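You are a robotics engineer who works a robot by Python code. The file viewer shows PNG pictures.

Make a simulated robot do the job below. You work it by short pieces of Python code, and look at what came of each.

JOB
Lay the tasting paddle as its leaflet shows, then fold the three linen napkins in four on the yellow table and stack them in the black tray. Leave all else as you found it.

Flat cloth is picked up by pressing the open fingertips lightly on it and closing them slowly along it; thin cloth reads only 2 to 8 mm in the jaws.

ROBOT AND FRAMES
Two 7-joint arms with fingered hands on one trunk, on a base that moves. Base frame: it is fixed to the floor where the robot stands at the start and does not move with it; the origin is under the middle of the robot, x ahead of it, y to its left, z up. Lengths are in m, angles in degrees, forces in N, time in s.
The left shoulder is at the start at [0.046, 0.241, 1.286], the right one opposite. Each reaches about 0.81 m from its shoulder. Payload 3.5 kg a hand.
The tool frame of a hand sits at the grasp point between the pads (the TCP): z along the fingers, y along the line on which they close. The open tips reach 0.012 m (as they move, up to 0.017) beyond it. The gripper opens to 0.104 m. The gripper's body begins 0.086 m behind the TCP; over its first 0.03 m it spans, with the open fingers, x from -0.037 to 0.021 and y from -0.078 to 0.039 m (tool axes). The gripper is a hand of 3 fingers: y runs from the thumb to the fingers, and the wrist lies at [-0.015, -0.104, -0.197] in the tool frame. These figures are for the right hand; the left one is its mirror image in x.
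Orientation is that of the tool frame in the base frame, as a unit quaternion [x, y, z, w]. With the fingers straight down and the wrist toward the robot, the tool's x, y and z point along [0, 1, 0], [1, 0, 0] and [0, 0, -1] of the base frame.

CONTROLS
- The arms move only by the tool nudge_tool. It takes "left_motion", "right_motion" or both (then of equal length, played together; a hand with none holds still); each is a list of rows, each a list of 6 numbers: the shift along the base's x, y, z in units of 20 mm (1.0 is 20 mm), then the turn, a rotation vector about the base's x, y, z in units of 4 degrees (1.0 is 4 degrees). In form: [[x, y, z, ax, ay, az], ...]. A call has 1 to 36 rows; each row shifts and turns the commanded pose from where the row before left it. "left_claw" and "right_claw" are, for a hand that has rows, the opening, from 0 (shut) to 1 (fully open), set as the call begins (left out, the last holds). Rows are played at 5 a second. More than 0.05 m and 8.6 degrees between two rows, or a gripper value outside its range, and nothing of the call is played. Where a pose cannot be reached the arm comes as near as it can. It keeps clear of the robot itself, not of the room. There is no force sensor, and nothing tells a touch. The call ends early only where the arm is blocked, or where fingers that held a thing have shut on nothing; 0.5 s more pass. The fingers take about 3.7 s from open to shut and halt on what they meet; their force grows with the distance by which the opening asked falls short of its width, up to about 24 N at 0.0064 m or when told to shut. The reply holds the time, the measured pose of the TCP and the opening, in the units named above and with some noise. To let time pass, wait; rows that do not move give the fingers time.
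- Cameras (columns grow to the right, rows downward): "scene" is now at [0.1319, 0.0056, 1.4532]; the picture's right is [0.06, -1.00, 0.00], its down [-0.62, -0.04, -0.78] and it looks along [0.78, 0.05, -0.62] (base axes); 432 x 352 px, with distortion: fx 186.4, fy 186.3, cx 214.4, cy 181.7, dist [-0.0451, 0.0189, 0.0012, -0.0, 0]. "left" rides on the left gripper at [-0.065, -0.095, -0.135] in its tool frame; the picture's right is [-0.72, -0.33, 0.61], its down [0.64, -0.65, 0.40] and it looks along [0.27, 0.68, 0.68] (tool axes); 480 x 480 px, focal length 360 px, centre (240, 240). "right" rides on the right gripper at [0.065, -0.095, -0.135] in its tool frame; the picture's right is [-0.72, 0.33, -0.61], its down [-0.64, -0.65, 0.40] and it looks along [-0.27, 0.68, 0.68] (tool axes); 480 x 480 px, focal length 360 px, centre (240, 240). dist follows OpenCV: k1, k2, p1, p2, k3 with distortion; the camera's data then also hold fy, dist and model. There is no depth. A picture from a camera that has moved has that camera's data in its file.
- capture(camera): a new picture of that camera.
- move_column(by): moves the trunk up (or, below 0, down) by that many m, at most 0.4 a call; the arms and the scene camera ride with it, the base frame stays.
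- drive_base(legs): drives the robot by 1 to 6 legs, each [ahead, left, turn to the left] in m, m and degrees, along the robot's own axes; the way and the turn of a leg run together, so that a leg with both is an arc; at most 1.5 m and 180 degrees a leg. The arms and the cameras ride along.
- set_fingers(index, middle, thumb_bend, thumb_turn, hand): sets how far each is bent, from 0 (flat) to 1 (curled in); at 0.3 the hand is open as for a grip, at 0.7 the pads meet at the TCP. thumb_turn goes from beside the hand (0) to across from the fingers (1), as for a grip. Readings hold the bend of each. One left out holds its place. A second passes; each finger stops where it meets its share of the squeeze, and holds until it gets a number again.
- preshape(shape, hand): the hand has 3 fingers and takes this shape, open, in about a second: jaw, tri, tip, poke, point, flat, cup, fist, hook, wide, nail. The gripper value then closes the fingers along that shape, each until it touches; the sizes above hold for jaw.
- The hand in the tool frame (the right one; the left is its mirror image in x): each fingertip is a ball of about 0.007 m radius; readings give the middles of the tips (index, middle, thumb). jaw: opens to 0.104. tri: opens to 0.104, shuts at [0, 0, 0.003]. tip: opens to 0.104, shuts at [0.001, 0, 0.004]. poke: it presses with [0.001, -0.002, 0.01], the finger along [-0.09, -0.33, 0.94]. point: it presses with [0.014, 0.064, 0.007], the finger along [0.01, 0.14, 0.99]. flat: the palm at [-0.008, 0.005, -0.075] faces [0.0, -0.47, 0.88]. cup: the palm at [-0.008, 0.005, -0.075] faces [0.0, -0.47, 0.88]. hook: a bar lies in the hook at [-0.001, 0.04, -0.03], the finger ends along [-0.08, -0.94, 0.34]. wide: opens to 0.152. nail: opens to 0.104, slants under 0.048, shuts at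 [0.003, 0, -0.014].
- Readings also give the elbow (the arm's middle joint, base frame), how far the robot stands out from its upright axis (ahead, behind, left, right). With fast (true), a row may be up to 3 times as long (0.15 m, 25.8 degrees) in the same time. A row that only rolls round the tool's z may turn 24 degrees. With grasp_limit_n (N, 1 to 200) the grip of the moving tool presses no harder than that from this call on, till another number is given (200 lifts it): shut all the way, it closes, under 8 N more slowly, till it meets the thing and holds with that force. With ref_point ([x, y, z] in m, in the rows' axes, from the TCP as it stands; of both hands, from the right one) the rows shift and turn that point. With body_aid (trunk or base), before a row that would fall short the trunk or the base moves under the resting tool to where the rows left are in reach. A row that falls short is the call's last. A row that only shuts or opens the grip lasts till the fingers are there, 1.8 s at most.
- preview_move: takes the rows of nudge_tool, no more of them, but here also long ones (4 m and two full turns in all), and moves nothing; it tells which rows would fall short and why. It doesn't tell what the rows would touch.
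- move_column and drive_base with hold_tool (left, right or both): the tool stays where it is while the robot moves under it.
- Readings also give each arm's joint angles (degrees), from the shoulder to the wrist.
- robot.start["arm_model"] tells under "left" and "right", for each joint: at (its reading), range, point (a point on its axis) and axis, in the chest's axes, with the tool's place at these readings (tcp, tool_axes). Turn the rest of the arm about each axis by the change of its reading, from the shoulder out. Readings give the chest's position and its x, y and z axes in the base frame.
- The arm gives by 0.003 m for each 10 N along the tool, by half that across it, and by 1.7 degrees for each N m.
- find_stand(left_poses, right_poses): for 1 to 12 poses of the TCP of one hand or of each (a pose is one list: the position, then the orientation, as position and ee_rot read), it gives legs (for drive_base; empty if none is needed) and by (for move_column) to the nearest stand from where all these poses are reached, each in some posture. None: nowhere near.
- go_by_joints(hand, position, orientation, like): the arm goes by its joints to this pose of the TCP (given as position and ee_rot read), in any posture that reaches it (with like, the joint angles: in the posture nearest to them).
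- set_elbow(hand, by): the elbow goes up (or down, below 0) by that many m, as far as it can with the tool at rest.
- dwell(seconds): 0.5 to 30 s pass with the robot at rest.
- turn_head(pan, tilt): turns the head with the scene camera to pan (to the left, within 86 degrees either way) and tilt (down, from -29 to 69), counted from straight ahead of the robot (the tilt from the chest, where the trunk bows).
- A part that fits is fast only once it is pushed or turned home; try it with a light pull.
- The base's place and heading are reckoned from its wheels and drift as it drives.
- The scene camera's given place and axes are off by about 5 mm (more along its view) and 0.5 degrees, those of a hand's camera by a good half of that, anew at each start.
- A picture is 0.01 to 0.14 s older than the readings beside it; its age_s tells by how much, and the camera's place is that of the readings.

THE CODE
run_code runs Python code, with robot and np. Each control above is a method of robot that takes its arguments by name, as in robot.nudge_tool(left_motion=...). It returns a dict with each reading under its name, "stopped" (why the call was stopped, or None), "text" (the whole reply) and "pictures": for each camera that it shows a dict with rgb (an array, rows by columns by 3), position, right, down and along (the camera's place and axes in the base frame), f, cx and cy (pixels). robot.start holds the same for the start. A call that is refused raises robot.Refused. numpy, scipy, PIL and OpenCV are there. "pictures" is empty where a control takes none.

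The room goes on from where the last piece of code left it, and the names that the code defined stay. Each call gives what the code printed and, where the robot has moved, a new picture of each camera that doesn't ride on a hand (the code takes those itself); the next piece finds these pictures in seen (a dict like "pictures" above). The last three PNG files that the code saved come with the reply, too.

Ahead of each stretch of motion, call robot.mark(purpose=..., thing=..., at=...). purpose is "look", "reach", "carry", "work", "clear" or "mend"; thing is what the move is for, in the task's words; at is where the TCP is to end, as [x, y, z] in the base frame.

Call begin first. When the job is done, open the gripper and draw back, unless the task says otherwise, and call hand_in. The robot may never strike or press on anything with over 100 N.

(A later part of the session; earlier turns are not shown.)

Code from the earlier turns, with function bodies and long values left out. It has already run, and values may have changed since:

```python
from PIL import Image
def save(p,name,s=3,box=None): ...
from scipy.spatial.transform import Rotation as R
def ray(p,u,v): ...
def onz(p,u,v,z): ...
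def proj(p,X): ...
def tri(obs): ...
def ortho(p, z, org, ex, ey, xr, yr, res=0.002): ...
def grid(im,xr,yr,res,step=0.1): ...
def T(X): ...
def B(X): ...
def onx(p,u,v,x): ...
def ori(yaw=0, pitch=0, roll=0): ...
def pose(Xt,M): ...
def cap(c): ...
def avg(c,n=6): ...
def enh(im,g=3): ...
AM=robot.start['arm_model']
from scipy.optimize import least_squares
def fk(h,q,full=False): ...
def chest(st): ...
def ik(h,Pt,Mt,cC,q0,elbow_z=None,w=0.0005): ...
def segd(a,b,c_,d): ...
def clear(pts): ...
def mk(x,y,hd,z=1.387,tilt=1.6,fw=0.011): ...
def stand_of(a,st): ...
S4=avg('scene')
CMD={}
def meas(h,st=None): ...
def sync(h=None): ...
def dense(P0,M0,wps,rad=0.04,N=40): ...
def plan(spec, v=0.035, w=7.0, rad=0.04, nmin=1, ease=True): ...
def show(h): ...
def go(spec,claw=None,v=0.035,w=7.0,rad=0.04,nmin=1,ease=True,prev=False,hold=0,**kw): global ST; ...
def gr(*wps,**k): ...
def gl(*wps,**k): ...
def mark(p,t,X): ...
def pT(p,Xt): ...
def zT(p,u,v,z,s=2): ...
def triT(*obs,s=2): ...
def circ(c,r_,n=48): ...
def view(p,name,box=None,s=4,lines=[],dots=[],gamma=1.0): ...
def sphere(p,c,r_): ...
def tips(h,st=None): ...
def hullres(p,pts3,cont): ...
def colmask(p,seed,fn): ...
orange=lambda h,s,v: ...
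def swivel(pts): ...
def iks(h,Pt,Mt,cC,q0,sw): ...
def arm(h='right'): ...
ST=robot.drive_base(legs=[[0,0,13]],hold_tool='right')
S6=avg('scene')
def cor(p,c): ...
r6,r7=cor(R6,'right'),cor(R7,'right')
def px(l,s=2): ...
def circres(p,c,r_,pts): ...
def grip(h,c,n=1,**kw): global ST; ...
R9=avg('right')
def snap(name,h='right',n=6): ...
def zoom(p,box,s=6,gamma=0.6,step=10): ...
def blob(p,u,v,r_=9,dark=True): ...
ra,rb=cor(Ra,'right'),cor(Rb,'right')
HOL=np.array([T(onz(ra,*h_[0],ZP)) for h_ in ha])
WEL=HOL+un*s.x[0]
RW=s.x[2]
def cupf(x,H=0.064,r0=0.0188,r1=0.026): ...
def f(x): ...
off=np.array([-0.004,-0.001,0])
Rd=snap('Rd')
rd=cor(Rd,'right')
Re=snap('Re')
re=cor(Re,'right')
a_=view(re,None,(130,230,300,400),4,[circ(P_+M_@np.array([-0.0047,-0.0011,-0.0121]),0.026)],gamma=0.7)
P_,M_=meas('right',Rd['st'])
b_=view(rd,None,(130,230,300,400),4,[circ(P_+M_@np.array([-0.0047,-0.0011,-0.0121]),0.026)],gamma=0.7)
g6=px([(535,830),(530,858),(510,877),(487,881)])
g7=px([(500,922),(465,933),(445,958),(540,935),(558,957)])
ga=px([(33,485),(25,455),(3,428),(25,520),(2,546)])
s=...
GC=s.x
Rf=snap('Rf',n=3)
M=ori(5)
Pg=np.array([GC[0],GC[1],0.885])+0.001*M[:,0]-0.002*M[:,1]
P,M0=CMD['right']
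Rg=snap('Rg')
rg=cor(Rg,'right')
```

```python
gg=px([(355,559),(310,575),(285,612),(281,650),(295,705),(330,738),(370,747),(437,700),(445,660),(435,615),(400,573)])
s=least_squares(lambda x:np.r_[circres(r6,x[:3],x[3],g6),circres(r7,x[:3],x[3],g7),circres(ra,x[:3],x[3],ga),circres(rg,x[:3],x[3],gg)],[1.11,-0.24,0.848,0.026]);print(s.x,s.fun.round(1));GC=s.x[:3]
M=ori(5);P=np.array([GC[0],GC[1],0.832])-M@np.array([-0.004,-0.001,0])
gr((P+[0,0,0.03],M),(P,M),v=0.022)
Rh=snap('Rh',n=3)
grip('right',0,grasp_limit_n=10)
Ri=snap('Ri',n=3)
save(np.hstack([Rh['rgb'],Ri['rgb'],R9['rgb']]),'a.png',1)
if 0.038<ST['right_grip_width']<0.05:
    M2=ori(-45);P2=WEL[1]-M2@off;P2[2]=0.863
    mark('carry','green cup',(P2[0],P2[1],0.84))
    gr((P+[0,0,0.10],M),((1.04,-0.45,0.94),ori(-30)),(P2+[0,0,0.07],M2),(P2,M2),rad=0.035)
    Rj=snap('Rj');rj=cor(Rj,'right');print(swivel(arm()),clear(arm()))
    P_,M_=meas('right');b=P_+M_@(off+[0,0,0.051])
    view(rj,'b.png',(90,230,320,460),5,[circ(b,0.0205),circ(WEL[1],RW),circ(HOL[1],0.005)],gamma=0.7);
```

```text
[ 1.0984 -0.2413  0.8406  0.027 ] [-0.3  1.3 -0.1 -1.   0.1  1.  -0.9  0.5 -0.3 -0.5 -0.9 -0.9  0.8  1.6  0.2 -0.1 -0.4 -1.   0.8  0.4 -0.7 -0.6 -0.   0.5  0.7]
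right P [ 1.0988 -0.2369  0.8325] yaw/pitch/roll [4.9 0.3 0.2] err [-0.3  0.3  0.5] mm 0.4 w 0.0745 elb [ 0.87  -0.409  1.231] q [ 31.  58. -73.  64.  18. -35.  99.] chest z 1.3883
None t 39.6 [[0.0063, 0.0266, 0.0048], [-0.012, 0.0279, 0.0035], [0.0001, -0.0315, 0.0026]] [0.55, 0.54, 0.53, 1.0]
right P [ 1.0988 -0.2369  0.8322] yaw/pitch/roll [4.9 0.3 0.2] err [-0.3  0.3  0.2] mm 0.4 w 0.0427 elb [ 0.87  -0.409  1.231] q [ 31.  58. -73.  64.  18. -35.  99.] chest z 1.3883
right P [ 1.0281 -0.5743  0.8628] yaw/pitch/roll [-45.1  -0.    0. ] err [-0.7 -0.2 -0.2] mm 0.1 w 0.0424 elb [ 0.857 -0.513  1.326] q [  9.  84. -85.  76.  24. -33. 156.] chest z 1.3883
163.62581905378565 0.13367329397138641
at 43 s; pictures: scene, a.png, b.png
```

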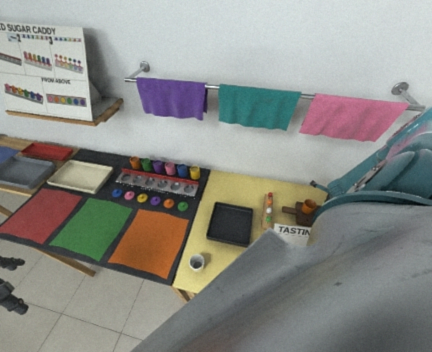

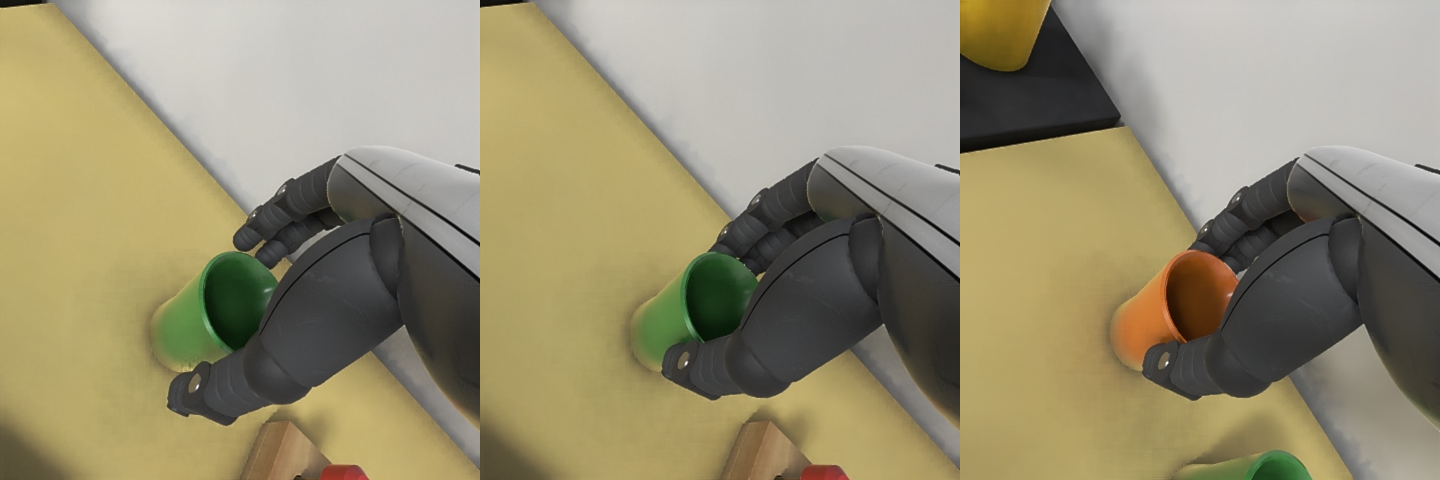

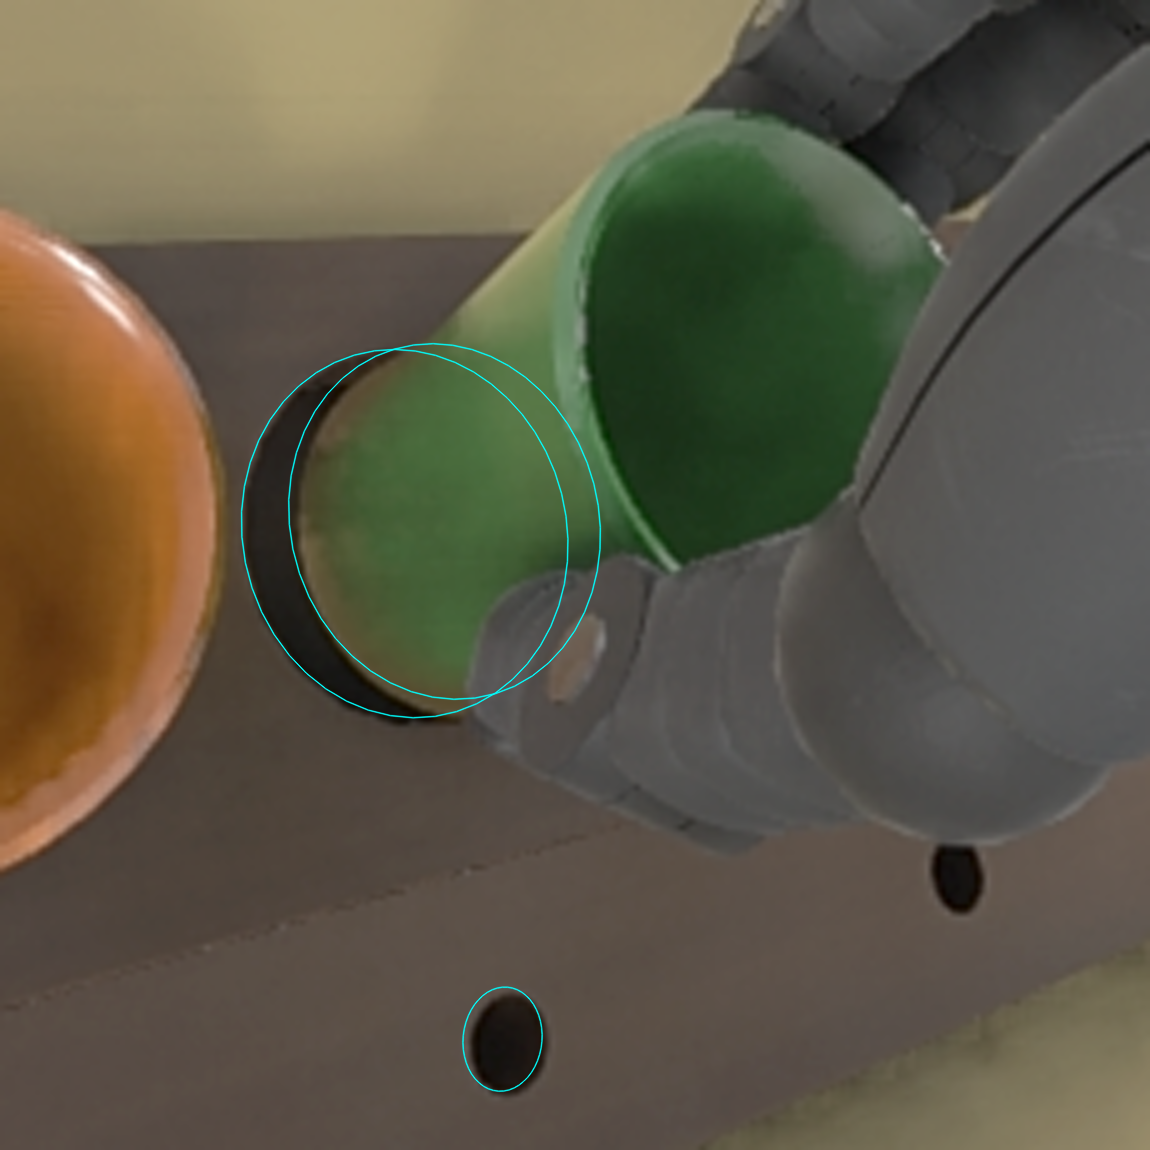

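```python
P,M=CMD['right'];P=P+[0.0014,0.0003,0]
gr(((P[0],P[1],0.858),M),((P[0],P[1],0.8385),M),v=0.007,ease=False,rad=0.003);print(ST['right_fingertips'])
Rk=snap('Rk');rk=cor(Rk,'right')
view(rk,'a.png',(90,230,320,460),4,[circ(WEL[1],RW),circ(HOL[1],0.005)],gamma=0.7);
print('white',zT(S6,591,784,0.842,3),'red (earlier stand)',zT(S4,650,829,0.842,3),zT(S4,532,806,0.842,3))
```

```text
right P [ 1.0299 -0.5733  0.8396] yaw/pitch/roll [-45.1  -0.    0. ] err [-0.2  0.5  1.1] mm 0.1 w 0.0424 elb [ 0.858 -0.502  1.302] q [ 14.  79. -92.  70.  24. -31. 157.] chest z 1.3878
[[0.0045, 0.0267, 0.0036], [-0.0111, 0.0282, 0.004], [0.0001, -0.032, 0.0034]]
white [ 0.7077 -0.0674  0.842 ] red (earlier stand) [ 0.6761 -0.2023  0.842 ] [ 0.707  -0.0652  0.842 ]
at 44 s; pictures: scene, a.png
```

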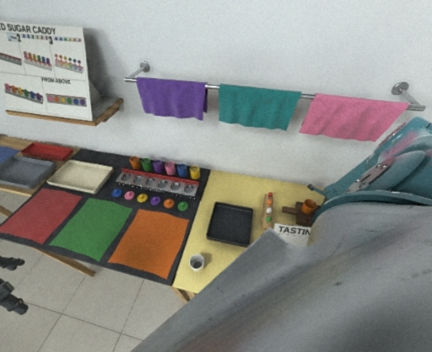

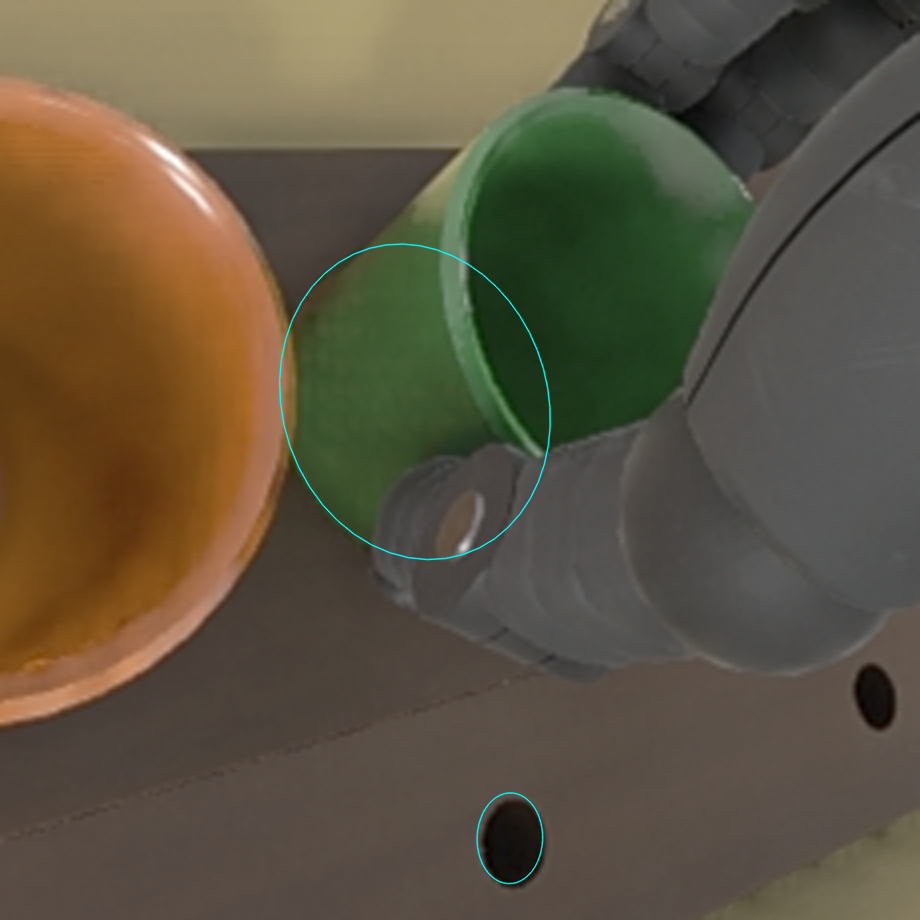

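```python
def jac(h,q):
    P,M,pts=fk(h,q,True);J=np.zeros((6,7))
    for i in range(7):
        q2=np.array(q,float);q2[i]+=0.01;P2,M2=fk(h,q2)
        J[:3,i]=(P2-P)/np.radians(0.01);J[3:,i]=R.from_matrix(M2@M.T).as_rotvec()/np.radians(0.01)
    return P,M,J,pts
LB=np.array([0.655,-0.30,0.78]);LT=np.array([0.80,-0.295,1.04]);LR=np.array([0.80,-0.70,1.04]);LBR=np.array([0.65,-0.70,0.78])
LPTS=np.array([LB+(LT-LB)*a_+(LBR-LB)*b_ for a_ in np.linspace(0,1,21) for b_ in np.linspace(0,1,28)])
def dleaf(X): return np.linalg.norm(np.atleast_2d(X)[:,None]-LPTS[None],axis=2).min()
def sim(h,Pp,Ms,q=None,cC=None,verbose=3):
    c,C=cC or chest(ST);q=np.array(ST[h+'_joint angles'] if q is None else q,float);rg=np.array(AM[h]['range'])
    for i,(Pt,Mt) in enumerate(zip(Pp,Ms)):
        Pc=C.T@(Pt-c);Mc=C.T@Mt
        for it in range(6):
            P,M,J,pts=jac(h,q);e=np.r_[Pc-P,R.from_matrix(Mc@M.T).as_rotvec()]
            q=np.clip(q+np.degrees(J.T@np.linalg.solve(J@J.T+1e-4*np.eye(6),e)),rg[:,0],rg[:,1])
        P,M,pts=fk(h,q,True);pts=(C@pts.T).T+c
        fa=np.linspace(pts[3],pts[5],12);hand=np.linspace(pts[5],Pt,10);camp=Pt+Mt@np.array([0.065 if h=='right' else -0.065,-0.095,-0.135])
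        if i%verbose==0 or i==len(Pp)-1: print(i,Pt.round(3),q.round(),'err %.3f sw %.0f elb'%(np.linalg.norm(P-Pc),swivel(pts)),pts[3].round(2),'leaf: fore %.3f hand %.3f cam %.3f'%(dleaf(fa),dleaf(hand),dleaf(camp)))
    return q
P,M0=CMD['right']
WP=[(P+[0,0,0.085],M0),((1.0,-0.30,0.95),ori(-20)),((0.90,-0.15,0.95),ori(10)),((0.675,-0.195,0.915),ori(50))]
out=gr(*WP,prev=True,rad=0.06)
q=sim('right',*out['right'][1:],verbose=2)
```

```text
23 every row is in reach
right fingertips at the last pose, as now bent (base frame): [[0.656, 0.266, 0.911], [0.673, 0.266, 0.911], [0.658, 0.207, 0.912]]
0 [ 1.03  -0.574  0.838] [ 14.  79. -92.  69.  24. -30. 157.] err 0.000 sw 165 elb [ 0.86 -0.5   1.3 ] leaf: fore 0.139 hand 0.148 cam 0.221
2 [ 1.03  -0.573  0.891] [ 16.  89. -91.  82.  25. -34. 155.] err 0.000 sw 163 elb [ 0.86 -0.52  1.35] leaf: fore 0.156 hand 0.156 cam 0.211
4 [ 1.025 -0.524  0.928] [ 19.  96. -88.  96.  24. -42. 150.] err 0.000 sw 155 elb [ 0.86 -0.52  1.39] leaf: fore 0.162 hand 0.161 cam 0.197
6 [ 1.017 -0.456  0.935] [ 22.  94. -84. 104.  23. -52. 144.] err 0.000 sw 144 elb [ 0.86 -0.52  1.38] leaf: fore 0.154 hand 0.152 cam 0.179
8 [ 1.01  -0.389  0.941] [ 25.  90. -80. 110.  23. -61. 138.] err 0.000 sw 133 elb [ 0.86 -0.51  1.36] leaf: fore 0.149 hand 0.144 cam 0.161
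10 [ 0.999 -0.321  0.947] [ 29.  84. -76. 113.  23. -69. 132.] err 0.000 sw 120 elb [ 0.87 -0.5   1.34] leaf: fore 0.143 hand 0.134 cam 0.158
12 [ 0.972 -0.259  0.95 ] [ 31.  78. -76. 117.  19. -75. 125.] err 0.000 sw 110 elb [ 0.88 -0.48  1.31] leaf: fore 0.133 hand 0.117 cam 0.157
14 [ 0.935 -0.202  0.95 ] [ 32.  71. -77. 121.  14. -79. 119.] err 0.000 sw 101 elb [ 0.88 -0.45  1.29] leaf: fore 0.136 hand 0.114 cam 0.170
16 [ 0.882 -0.162  0.947] [ 33.  66. -80. 125.   7. -81. 113.] err 0.000 sw 94 elb [ 0.88 -0.44  1.26] leaf: fore 0.136 hand 0.116 cam 0.183
18 [ 0.816 -0.167  0.937] [ 28.  64. -86. 131.  -4. -82. 110.] err 0.000 sw 92 elb [ 0.87 -0.44  1.25] leaf: fore 0.128 hand 0.102 cam 0.179
20 [ 0.749 -0.18   0.927] [ 23.  61. -93. 134. -17. -82. 107.] err 0.000 sw 87 elb [ 0.85 -0.44  1.23] leaf: fore 0.135 hand 0.101 cam 0.191
22 [ 0.687 -0.193  0.917] [  19.   57. -100.  135.  -28.  -83.  102.] err 0.000 sw 62 elb [ 0.84 -0.44  1.21] leaf: fore 0.136 hand 0.110 cam 0.217
23 [ 0.675 -0.195  0.915] [  18.   56. -101.  134.  -30.  -83.  101.] err 0.000 sw 53 elb [ 0.83 -0.44  1.2 ] leaf: fore 0.136 hand 0.113 cam 0.222
at 44 s; pictures: scene
```

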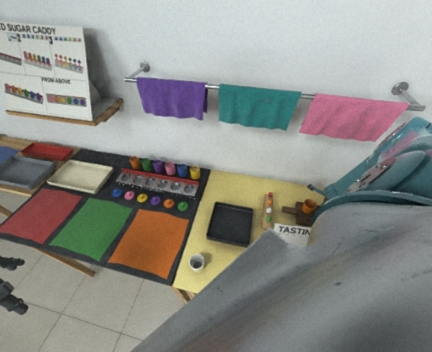

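```python
mark('clear','green cup',P+[0,0,0.085])
grip('right',0.68)
mark('reach','red cup',(0.675,-0.2,0.832))
gr(*WP,claw=0.75,rad=0.06)
Rl=snap('Rl');rl=cor(Rl,'right');print(swivel(arm()))
view(rl,'a.png',None,2,[circ((0.675,-0.2,0.841),0.027)]);
```

```text
None t 45.7 [[0.006, 0.0425, 0.0041], [-0.0108, 0.0422, 0.0032], [0.0004, -0.0422, 0.0036]] [0.43, 0.43, 0.44, 0.99]
right P [ 1.0298 -0.5734  0.8389] yaw/pitch/roll [-45.1  -0.    0. ] err [-0.3  0.3  0.4] mm 0.1 w 0.0694 elb [ 0.858 -0.502  1.302] q [ 14.  79. -92.  70.  24. -31. 157.] chest z 1.3877
right P [ 0.6746 -0.1941  0.9152] yaw/pitch/roll [49.9 -0.1 -0.1] err [-0.4  0.9  0.2] mm 0.2 w 0.0775 elb [ 0.833 -0.441  1.2  ] q [  18.   55. -101.  134.  -29.  -83.  101.] chest z 1.3886
51.24370340958282
at 51 s; pictures: scene, a.png
```

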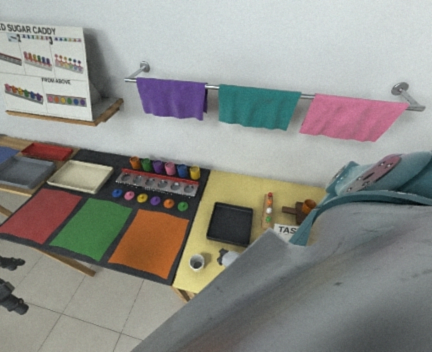

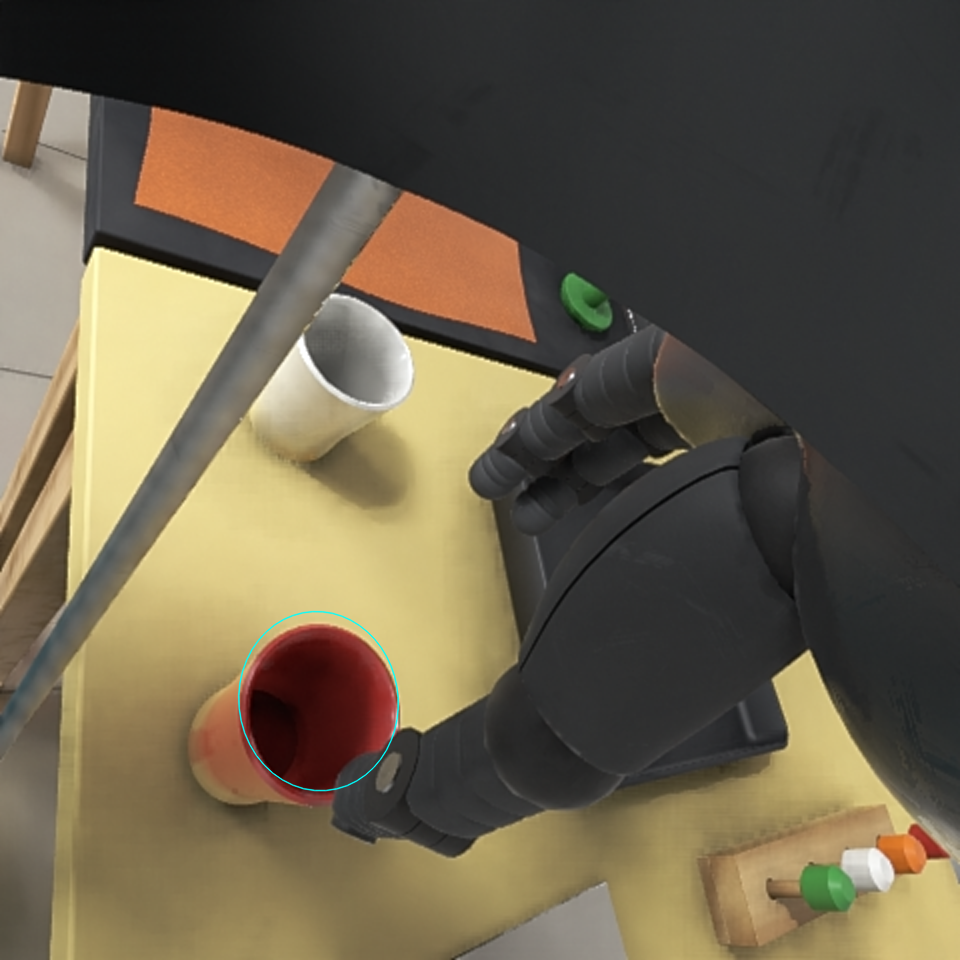

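```python
rr=px([(318,624),(270,640),(245,680),(242,715),(255,765),(290,799),(318,806),(398,710),(385,665),(355,634)])
s=least_squares(lambda x:np.r_[circres(rl,x[:3],0.027,rr),(x[2]-0.8415)*1000],[0.675,-0.207,0.841]);print('red',s.x,s.fun.round(1));RC=s.x
ww=px([(338,294),(380,312),(405,345),(413,375),(400,404),(372,411),(335,396),(305,360)])
s=least_squares(lambda x:np.r_[circres(rl,x[:3],0.027,ww),(x[2]-0.8415)*1000],[0.707,-0.067,0.841]);print('white',s.x,s.fun.round(1));WC=s.x
print('flap',zT(rl,606,883,0.780),zT(rl,455,959,0.780),zT(rl,626,959,0.780),'table corner',zT(rl,100,249,0.779),zT(rl,74,955,0.779))
print('leaf in Rb',zT(rb,731,946,0.78))
def handpts(P,M,h='right',op=0.06):
    sx=1 if h=='right' else -1;L=[]
    for x in (-0.028,0.024):
        for y,z in ((-op,0.005),(op,0.005),(-op-0.005,-0.05),(op+0.01,-0.05)): L.append((x*0.7,y,z))
    for x in (-0.037,0.021):
        for y,z in ((-0.078,-0.086),(0.039,-0.086),(-0.085,-0.116),(0.039,-0.116)): L.append((x,y,z))
    for t in np.linspace(0,1,4):
        c=np.array([-0.012,-0.045,-0.13])*(1-t)+t*np.array([-0.015,-0.104,-0.197])
        for d in np.vstack([np.eye(3),-np.eye(3)]): L.append(c+d*(0.04+0.012*t))
    L.append((0.08,-0.10,-0.135))
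    return P+(np.array(L)*[sx,1,1])@M.T
LB=np.array([0.66,-0.305,0.78]);LT=np.array([0.805,-0.297,1.035]);LBR=np.array([0.655,-0.70,0.78])
LPTS=np.array([LB+(LT-LB)*a_+(LBR-LB)*b_ for a_ in np.linspace(0,1,31) for b_ in np.linspace(0,1,41)])
c,C=chest(ST)
for yw in (50,70,80,90,100):
    M=ori(yw);P=np.array([RC[0],RC[1],0.832])-M@off
    print(yw,round(dleaf(handpts(P,M,op=0.052)),3),'cam in chest',C.T@(P+M@np.array([0.065,-0.095,-0.135])-c))
M=ori(80);P=np.array([RC[0],RC[1],0.832])-M@off
WP=[(P+[0,0,0.055],M),(P,M)]
out=gr(*WP,prev=True,v=0.02,rad=0.02);q=sim('right',*out['right'][1:],verbose=2)
```

```text
red [ 0.6748 -0.2042  0.8412] [-0.1  0.9  0.  -1.2 -0.5  0.3  0.3 -0.9 -0.4 -0.1 -0.3]
white [ 0.7106 -0.0667  0.8416] [ 0.4  0.5 -0.4 -0.4  0.2  0.5  0.2 -0.5  0.1]
flap [ 0.8393 -0.2942  0.78  ] [ 0.7481 -0.2967  0.78  ] [ 0.8401 -0.3256  0.78  ] table corner [0.6318 0.0066 0.779 ] [ 0.6181 -0.2549  0.779 ]
leaf in Rb [ 0.8489 -0.7171  0.78  ]
50 0.058 cam in chest [ 0.0678 -0.1304 -0.4199]
70 0.048 cam in chest [ 0.0498 -0.1667 -0.4204]
80 0.042 cam in chest [ 0.0458 -0.1866 -0.4205]
90 0.033 cam in chest [ 0.0452 -0.2069 -0.4205]
100 0.031 cam in chest [ 0.0483 -0.227  -0.4204]
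9 every row is in reach
right fingertips at the last pose, as now bent (base frame): [[0.636, 0.27, 0.828], [0.651, 0.277, 0.828], [0.682, 0.188, 0.829]]
0 [ 0.675 -0.195  0.915] [  18.   56. -101.  134.  -30.  -83.  101.] err 0.000 sw 52 elb [ 0.83 -0.44  1.2 ] leaf: fore 0.142 hand 0.119 cam 0.229
2 [ 0.674 -0.197  0.906] [  20.   59. -103.  132.  -31.  -73.   97.] err 0.000 sw 75 elb [ 0.84 -0.45  1.21] leaf: fore 0.140 hand 0.113 cam 0.214
4 [ 0.672 -0.2    0.894] [  24.   61. -107.  130.  -33.  -61.   91.] err 0.000 sw 109 elb [ 0.85 -0.45  1.23] leaf: fore 0.132 hand 0.105 cam 0.194
6 [ 0.671 -0.202  0.873] [  25.   61. -108.  124.  -35.  -52.   89.] err 0.000 sw 122 elb [ 0.85 -0.44  1.23] leaf: fore 0.115 hand 0.094 cam 0.174
8 [ 0.671 -0.202  0.838] [  23.   57. -108.  116.  -38.  -50.   93.] err 0.000 sw 123 elb [ 0.84 -0.44  1.21] leaf: fore 0.097 hand 0.082 cam 0.157
9 [ 0.671 -0.202  0.832] [  23.   56. -107.  115.  -38.  -49.   94.] err 0.000 sw 123 elb [ 0.84 -0.43  1.21] leaf: fore 0.094 hand 0.080 cam 0.154
at 51 s; pictures: scene
```

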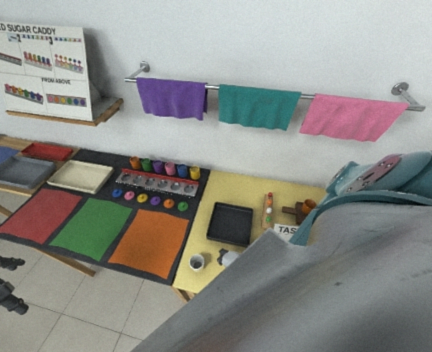

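```python
gr(*WP,v=0.02,rad=0.02)
Rm=snap('Rm');rm=cor(Rm,'right')
view(rm,'a.png',None,2,[circ(RC,0.027)]);
```

```text
right P [ 0.6706 -0.2017  0.8323] yaw/pitch/roll [79.8 -0.   0. ] err [-0.5  0.8  0.3] mm 0.2 w 0.0775 elb [ 0.842 -0.435  1.207] q [  22.   56. -107.  115.  -38.  -49.   94.] chest z 1.3879
at 53 s; pictures: scene, a.png
```

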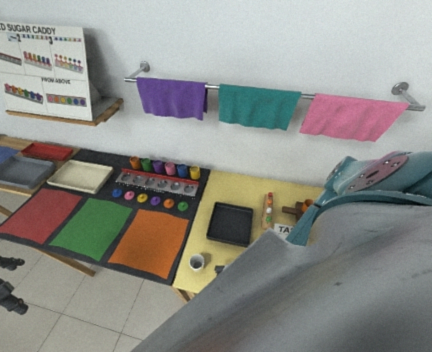

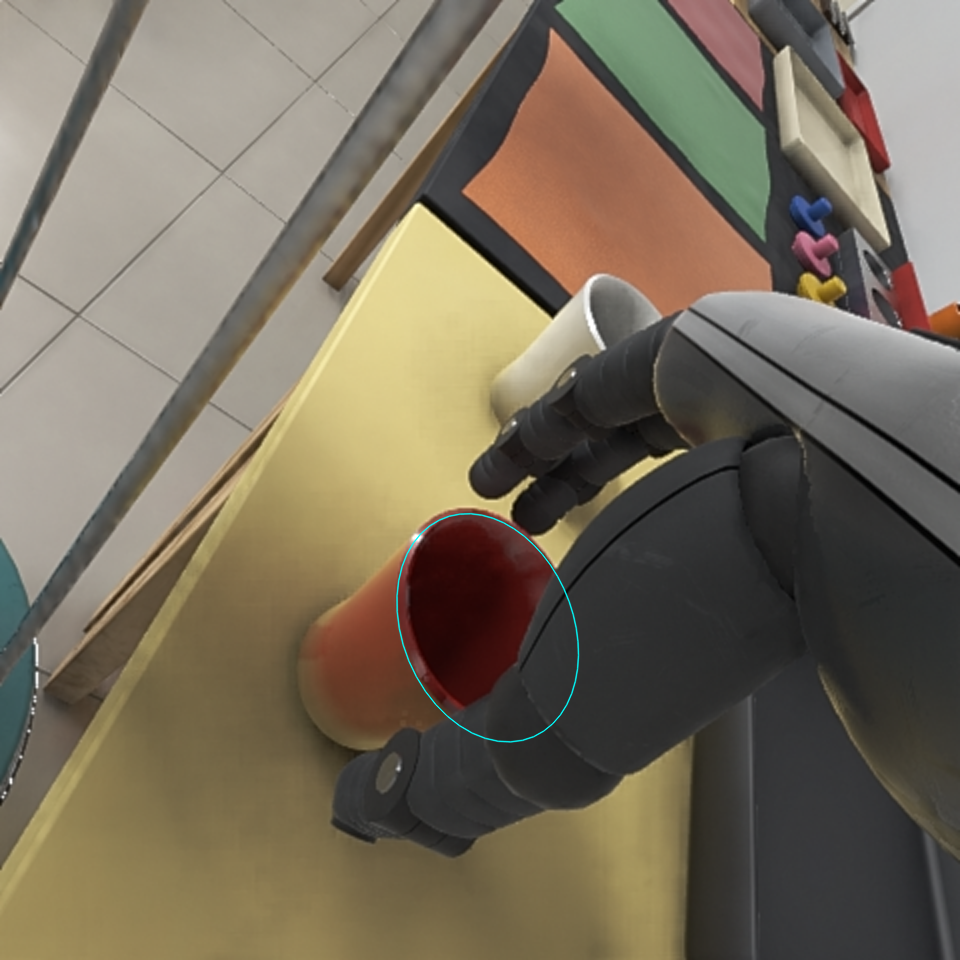

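```python
grip('right',0,grasp_limit_n=10)
Rn=snap('Rn',n=3)
P,M=CMD['right'];M2=ori(-45);P2=WEL[2]-M2@off+[0.0007,0,0];P2[2]=0.863
WP=[(P+[0.004,0.004,0.095],M),((0.82,-0.14,0.945),ori(55)),((0.98,-0.20,0.95),ori(10)),((1.035,-0.45,0.945),ori(-25)),(P2+[0,0,0.075],M2),(P2,M2)]
out=gr(*WP,prev=True,rad=0.045);q=sim('right',*out['right'][1:],verbose=3)
c,C=chest(ST)
print([ (round(float(np.linalg.norm((C.T@(p+m@np.array([0.065,-0.095,-0.135])-c))[:2])),3),round(float(dleaf(handpts(p,m,op=0.035))),3)) for p,m in zip(*out['right'][1:])])
save(np.hstack([Rn['rgb'],Ri['rgb']]),'a.png',1.5)
```

```text
None t 55.2 [[0.0051, 0.0266, 0.0038], [-0.011, 0.0289, 0.0042], [0.0, -0.0304, 0.0031]] [0.55, 0.53, 0.52, 1.0]
right P [ 0.671  -0.2017  0.8323] yaw/pitch/roll [79.8 -0.   0. ] err [-0.1  0.8  0.3] mm 0.2 w 0.0432 elb [ 0.842 -0.435  1.207] q [  22.   56. -107.  115.  -38.  -49.   94.] chest z 1.3879
29 every row is in reach
right fingertips at the last pose, as now bent (base frame): [[1.236, 0.082, 0.86], [1.236, 0.065, 0.86], [1.178, 0.085, 0.861]]
0 [ 0.671 -0.202  0.832] [  23.   56. -107.  115.  -38.  -49.   94.] err 0.000 sw 123 elb [ 0.84 -0.44  1.21] leaf: fore 0.094 hand 0.080 cam 0.154
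3 [ 0.685 -0.195  0.918] [  29.   67. -107.  134.  -28.  -53.   83.] err 0.000 sw 119 elb [ 0.87 -0.46  1.26] leaf: fore 0.138 hand 0.106 cam 0.184
6 [ 0.779 -0.157  0.94 ] [ 38.  71. -99. 132. -11. -55.  89.] err 0.000 sw 109 elb [ 0.88 -0.45  1.28] leaf: fore 0.126 hand 0.096 cam 0.158
9 [ 0.864 -0.156  0.946] [ 42.  73. -94. 126.  -0. -58.  97.] err 0.000 sw 109 elb [ 0.88 -0.45  1.3 ] leaf: fore 0.124 hand 0.097 cam 0.143
12 [ 0.939 -0.184  0.949] [ 43.  76. -90. 120.   9. -61. 107.] err 0.000 sw 110 elb [ 0.89 -0.46  1.31] leaf: fore 0.133 hand 0.115 cam 0.148
15 [ 0.991 -0.249  0.949] [ 42.  81. -89. 114.  15. -61. 116.] err 0.000 sw 117 elb [ 0.88 -0.48  1.33] leaf: fore 0.141 hand 0.129 cam 0.147
18 [ 1.013 -0.351  0.947] [ 38.  90. -91. 111.  16. -55. 128.] err 0.000 sw 131 elb [ 0.86 -0.51  1.37] leaf: fore 0.151 hand 0.143 cam 0.139
21 [ 1.032 -0.454  0.945] [ 35.  96. -95. 103.  19. -46. 138.] err 0.000 sw 144 elb [ 0.85 -0.53  1.39] leaf: fore 0.167 hand 0.163 cam 0.176
24 [ 1.03  -0.559  0.941] [  31.   99. -103.   94.   18.  -34.  150.] err 0.000 sw 159 elb [ 0.84 -0.54  1.4 ] leaf: fore 0.169 hand 0.166 cam 0.193
27 [ 1.025 -0.646  0.907] [  29.   91. -115.   75.   13.  -22.  170.] err 0.000 sw 177 elb [ 0.85 -0.52  1.36] leaf: fore 0.155 hand 0.155 cam 0.202
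29 [ 1.025 -0.646  0.863] [  16.   82. -106.   64.   11.  -19.  172.] err 0.003 sw -179 elb [ 0.86 -0.51  1.32] leaf: fore 0.140 hand 0.142 cam 0.205
[(0.192, 0.042), (0.192, 0.05), (0.193, 0.065), (0.201, 0.072), (0.212, 0.067), (0.233, 0.058), (0.257, 0.059), (0.285, 0.063), (0.309, 0.065), (0.331, 0.066), (0.355, 0.069), (0.381, 0.077), (0.408, 0.088), (0.434, 0.098), (0.456, 0.105), (0.472, 0.105), (0.485, 0.106), (0.5, 0.111), (0.518, 0.115), (0.536, 0.121), (0.557, 0.128), (0.576, 0.133), (0.592, 0.136), (0.608, 0.137), (0.625, 0.138), (0.643, 0.139), (0.663, 0.139), (0.673, 0.123), (0.674, 0.109), (0.674, 0.106)]
at 55 s; pictures: scene, a.png
```

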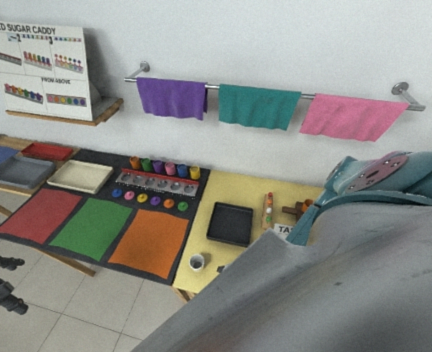

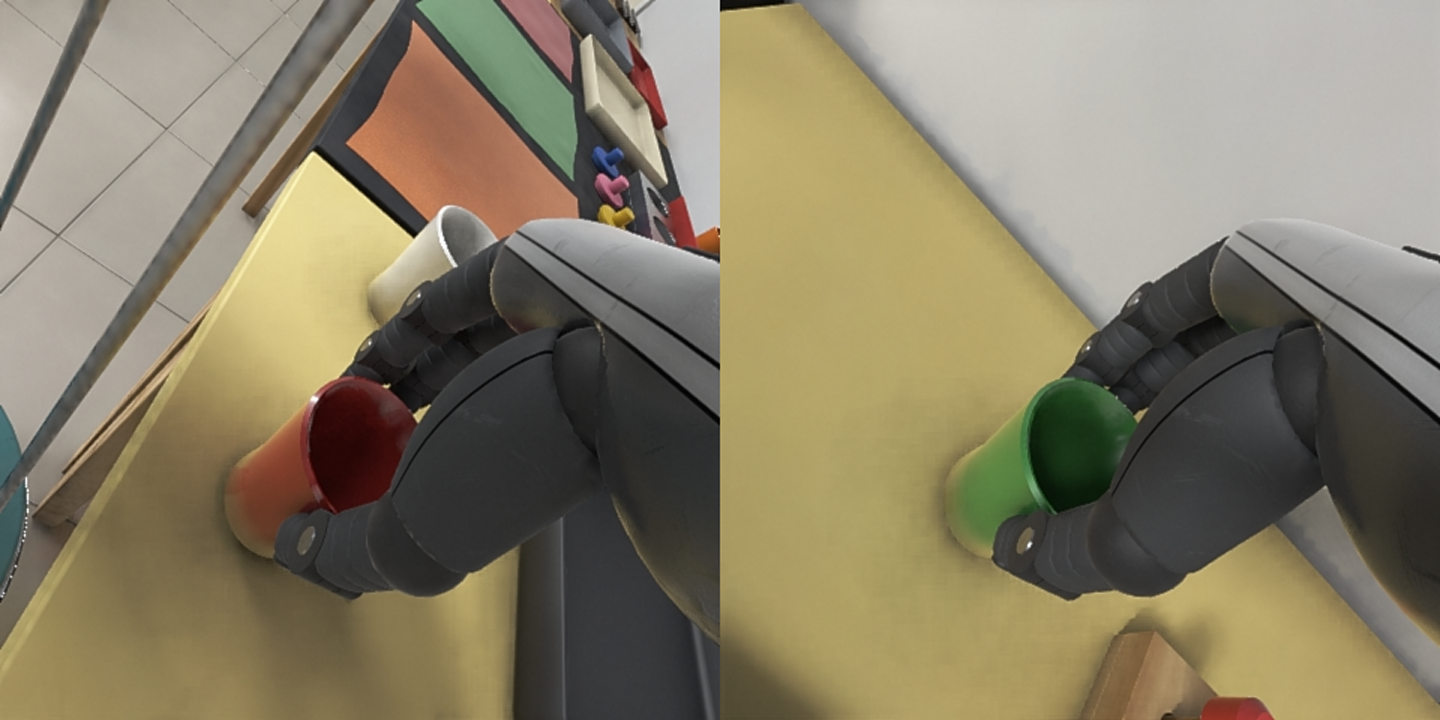

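```python
mark('carry','red cup',(P2[0],P2[1],0.84))
gr(WP[0],WP[1],((0.96,-0.19,0.95),ori(10)),rad=0.045)
Ro=snap('Ro');print(swivel(arm()))
WP2=[((1.035,-0.45,0.945),ori(-25)),(P2+[0,0,0.075],M2),(P2,M2)]
out=plan({'right':WP2},rad=0.045)
for sw in (70,80):
    q,e,er,pts=iks('right',*CMD['right'],chest(ST),ST['right_joint angles'],sw);print('sw',sw,'dz',pts[3,2]-arm()[3,2])
    sim('right',*out['right'][1:],q=q,verbose=5)
save(Ro,'a.png',2)
```

```text
right P [ 0.9605 -0.1893  0.9507] yaw/pitch/roll [10.   0.2  0.1] err [0.5 0.7 0.7] mm 0.2 w 0.0424 elb [ 0.887 -0.453  1.305] q [ 43.  74. -86. 116.  14. -67. 112.] chest z 1.3891
107.03880170148499
sw 70 dz -0.10636879443785174
0 [ 0.96 -0.19  0.95] [-10.  53. -16. 116.   8. -73.  78.] err 0.000 sw 70 elb [ 0.8  -0.49  1.2 ] leaf: fore 0.131 hand 0.131 cam 0.170
5 [ 1.002 -0.336  0.947] [-40.  61.   9. 113.  13. -65.  94.] err 0.000 sw 93 elb [ 0.78 -0.56  1.26] leaf: fore 0.143 hand 0.133 cam 0.130
10 [ 1.033 -0.499  0.943] [-58.  54.  31. 100.  21. -56.  93.] err 0.000 sw 100 elb [ 0.73 -0.59  1.28] leaf: fore 0.163 hand 0.165 cam 0.184
15 [ 1.025 -0.646  0.905] [-57.  51.  31.  74.  29. -41.  89.] err 0.000 sw 106 elb [ 0.72 -0.59  1.27] leaf: fore 0.138 hand 0.155 cam 0.202
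17 [ 1.025 -0.646  0.863] [-46.  50.  22.  64.  25. -36.  89.] err 0.000 sw 105 elb [ 0.73 -0.57  1.24] leaf: fore 0.111 hand 0.142 cam 0.205
sw 80 dz -0.07771000831117147
0 [ 0.96 -0.19  0.95] [ -5.  61. -26. 116.  10. -72.  87.] err 0.000 sw 81 elb [ 0.82 -0.49  1.23] leaf: fore 0.138 hand 0.131 cam 0.170
5 [ 1.002 -0.336  0.947] [-42.  84.  -7. 113.  15. -59. 121.] err 0.000 sw 122 elb [ 0.85 -0.52  1.34] leaf: fore 0.143 hand 0.133 cam 0.130
10 [ 1.033 -0.499  0.943] [-38. 104. -40. 100.  13. -37. 165.] err 0.000 sw 169 elb [ 0.88 -0.48  1.41] leaf: fore 0.169 hand 0.165 cam 0.184
15 [ 1.025 -0.646  0.905] [-21.  90. -66.  74.  13. -21. 172.] err 0.000 sw 178 elb [ 0.86 -0.52  1.36] leaf: fore 0.155 hand 0.155 cam 0.202
17 [ 1.025 -0.646  0.863] [-18.  81. -64.  64.  17. -21. 161.] err 0.000 sw 172 elb [ 0.84 -0.53  1.32] leaf: fore 0.139 hand 0.142 cam 0.205
at 59 s; pictures: scene, a.png
```

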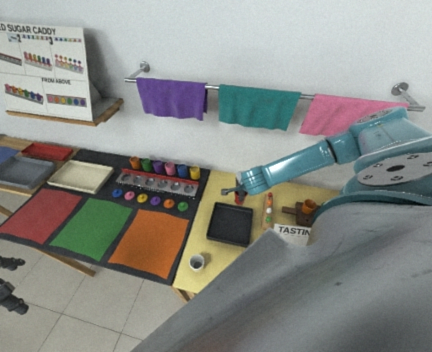

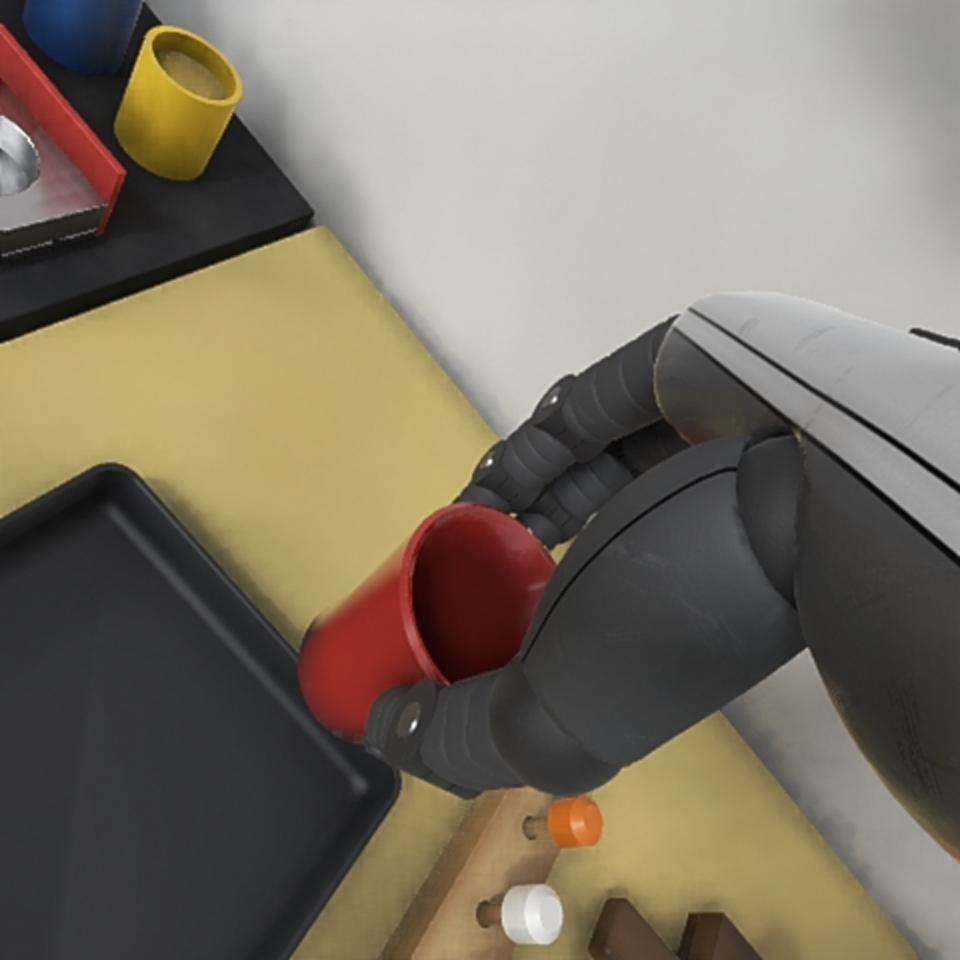

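```python
ST=robot.set_elbow(hand='right',by=-0.115);show('right');print(swivel(arm()))
q=sim('right',*out['right'][1:],verbose=5)
c,C=chest(ST);pts=(C@fk('right',q,True)[2].T).T+c
if dleaf(np.linspace(pts[3],pts[5],12))>0.085:
    gr(*WP2,rad=0.045)
    Rp=snap('Rp');rp=cor(Rp,'right');print(swivel(arm()),clear(arm()))
    P_,M_=meas('right');b=P_+M_@(off+[0,0,0.051])
    view(rp,'b.png',(90,230,320,460),5,[circ(b,0.0205),circ(WEL[2],RW),circ(HOL[2],0.005)],gamma=0.7);
```

```text
right P [ 0.9601 -0.1891  0.9499] yaw/pitch/roll [10.   0.3 -0. ] err [ 0.1  0.9 -0.1] mm 0.3 w 0.0424 elb [ 0.786 -0.489  1.187] q [-12.  50. -13. 117.   7. -74.  75.] chest z 1.3876
66.83006615618996
0 [ 0.96 -0.19  0.95] [-12.  50. -13. 117.   7. -74.  75.] err 0.000 sw 67 elb [ 0.79 -0.49  1.19] leaf: fore 0.128 hand 0.131 cam 0.170
5 [ 1.002 -0.336  0.947] [-39.  56.  12. 114.  12. -67.  88.] err 0.000 sw 87 elb [ 0.76 -0.56  1.24] leaf: fore 0.143 hand 0.133 cam 0.130
10 [ 1.033 -0.499  0.943] [-55.  50.  32. 100.  21. -57.  87.] err 0.000 sw 94 elb [ 0.72 -0.59  1.27] leaf: fore 0.158 hand 0.165 cam 0.184
15 [ 1.025 -0.646  0.905] [-54.  47.  34.  75.  27. -43.  83.] err 0.000 sw 100 elb [ 0.71 -0.59  1.26] leaf: fore 0.133 hand 0.155 cam 0.202
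17 [ 1.025 -0.646  0.863] [-44.  47.  26.  65.  24. -38.  83.] err 0.000 sw 98 elb [ 0.72 -0.57  1.23] leaf: fore 0.105 hand 0.142 cam 0.205
right P [ 1.025  -0.6459  0.8638] yaw/pitch/roll [-44.8   0.   -0.2] err [-0.3  0.   0.8] mm 0.3 w 0.0424 elb [ 0.7   -0.557  1.201] q [-38.  39.  36.  65.  21. -42.  70.] chest z 1.3887
81.51977221578798 0.08977202644509255
at 65 s; pictures: scene, b.png
```

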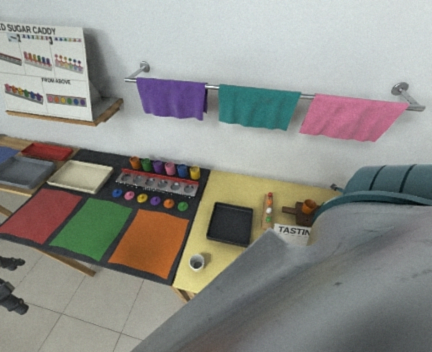

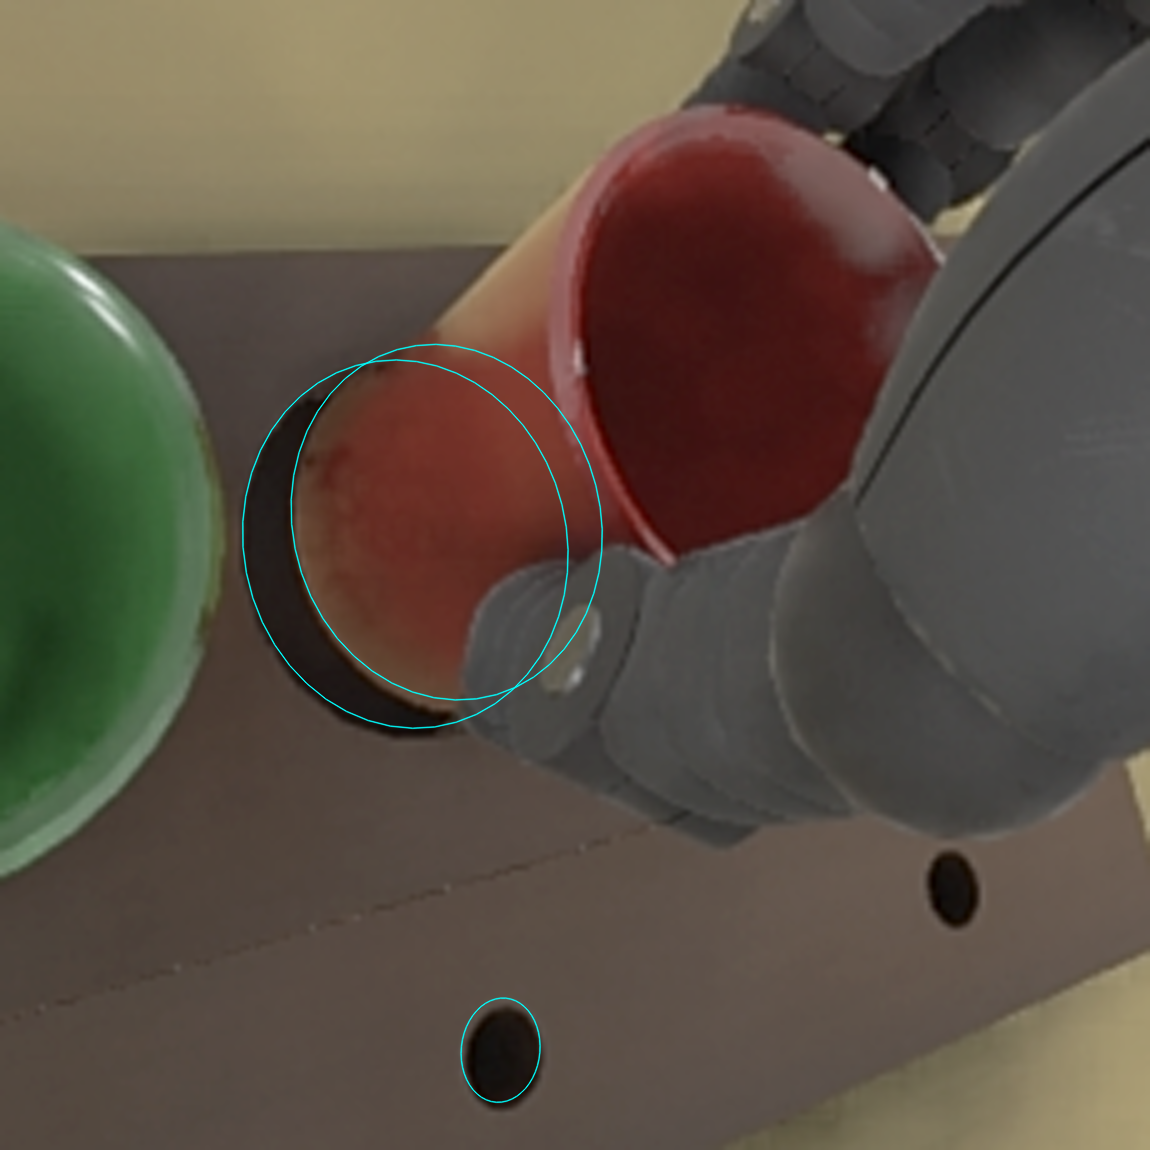

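```python
P,M=CMD['right'];P=P+[-0.0005,0,0]
gr(((P[0],P[1],0.858),M),((P[0],P[1],0.8385),M),v=0.007,ease=False,rad=0.003);print(ST['right_fingertips'],clear(arm()))
Rq=snap('Rq');rq=cor(Rq,'right')
view(rq,'a.png',(90,230,320,460),4,[circ(WEL[2],RW),circ(HOL[2],0.005)],gamma=0.7);
P,M0=CMD['right'];M=ori(50);Pw=np.array([WC[0],WC[1],0.832])-M@off
WP=[(P+[0,0,0.10],M0),((1.0,-0.32,0.965),ori(-20)),((0.90,-0.13,0.955),ori(20)),(Pw+[0,0,0.075],M),(Pw+[0,0,0.045],M)]
out=gr(*WP,prev=True,rad=0.05);q=sim('right',*out['right'][1:],verbose=3)
def chk(out,op=0.05):
    c,C=chest(ST);print([(round(float(np.linalg.norm((C.T@(p+m@np.array([0.065,-0.095,-0.135])-c))[:2])),2),round(float(dleaf(handpts(p,m,op=op))),3)) for p,m in zip(*out['right'][1:])])
chk(out)
```

```text
right P [ 1.0252 -0.6451  0.84  ] yaw/pitch/roll [-44.8   0.   -0.2] err [0.4 0.9 1.5] mm 0.3 w 0.0427 elb [ 0.709 -0.542  1.189] q [-33.  39.  34.  58.  19. -38.  69.] chest z 1.3887
[[0.0051, 0.0266, 0.0038], [-0.0121, 0.028, 0.0038], [0.0, -0.0304, 0.0031]] 0.07509398269199803
26 every row is in reach
right fingertips at the last pose, as now bent (base frame): [[0.605, 0.393, 0.874], [0.622, 0.393, 0.874], [0.607, 0.335, 0.875]]
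0 [ 1.025 -0.646  0.838] [-33.  39.  33.  57.  19. -37.  69.] err 0.000 sw 80 elb [ 0.71 -0.54  1.19] leaf: fore 0.078 hand 0.139 cam 0.211
3 [ 1.024 -0.636  0.924] [-48.  39.  44.  81.  24. -52.  71.] err 0.000 sw 83 elb [ 0.68 -0.58  1.23] leaf: fore 0.133 hand 0.161 cam 0.202
6 [ 1.017 -0.538  0.947] [-49.  38.  41. 100.  18. -62.  76.] err 0.000 sw 79 elb [ 0.67 -0.58  1.23] leaf: fore 0.142 hand 0.156 cam 0.182
9 [ 1.009 -0.436  0.956] [-42.  40.  31. 111.  13. -72.  79.] err 0.000 sw 74 elb [ 0.69 -0.57  1.21] leaf: fore 0.142 hand 0.148 cam 0.162
12 [ 0.998 -0.333  0.963] [-30.  43.  16. 116.   8. -82.  82.] err 0.000 sw 66 elb [ 0.73 -0.53  1.19] leaf: fore 0.139 hand 0.138 cam 0.154
15 [ 0.957 -0.239  0.961] [-21.  44.  -0. 121.   4. -81.  77.] err 0.000 sw 61 elb [ 0.75 -0.51  1.18] leaf: fore 0.129 hand 0.113 cam 0.154
18 [ 0.907 -0.149  0.955] [-10.  41. -17. 122.   0. -79.  68.] err 0.000 sw 53 elb [ 0.76 -0.47  1.15] leaf: fore 0.119 hand 0.134 cam 0.191
21 [ 0.819 -0.102  0.935] [ -8.  36. -30. 124.  -8. -76.  62.] err 0.000 sw 43 elb [ 0.74 -0.45  1.14] leaf: fore 0.119 hand 0.157 cam 0.225
24 [ 0.724 -0.069  0.911] [ -8.  30. -43. 122. -16. -72.  57.] err 0.000 sw 27 elb [ 0.71 -0.43  1.12] leaf: fore 0.125 hand 0.203 cam 0.268
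26 [ 0.708 -0.063  0.877] [ -8.  27. -46. 115. -19. -66.  58.] err 0.000 sw 24 elb [ 0.7  -0.43  1.11] leaf: fore 0.129 hand 0.204 cam 0.267
[(0.67, 0.102), (0.67, 0.104), (0.67, 0.115), (0.67, 0.133), (0.65, 0.134), (0.63, 0.131), (0.61, 0.127), (0.59, 0.124), (0.57, 0.121), (0.55, 0.119), (0.54, 0.117), (0.53, 0.114), (0.51, 0.109), (0.49, 0.099), (0.47, 0.087), (0.45, 0.078), (0.42, 0.077), (0.41, 0.086), (0.39, 0.098), (0.36, 0.107), (0.33, 0.115), (0.3, 0.124), (0.27, 0.133), (0.24, 0.146), (0.22, 0.163), (0.21, 0.166), (0.21, 0.162)]
at 66 s; pictures: scene, a.png
```

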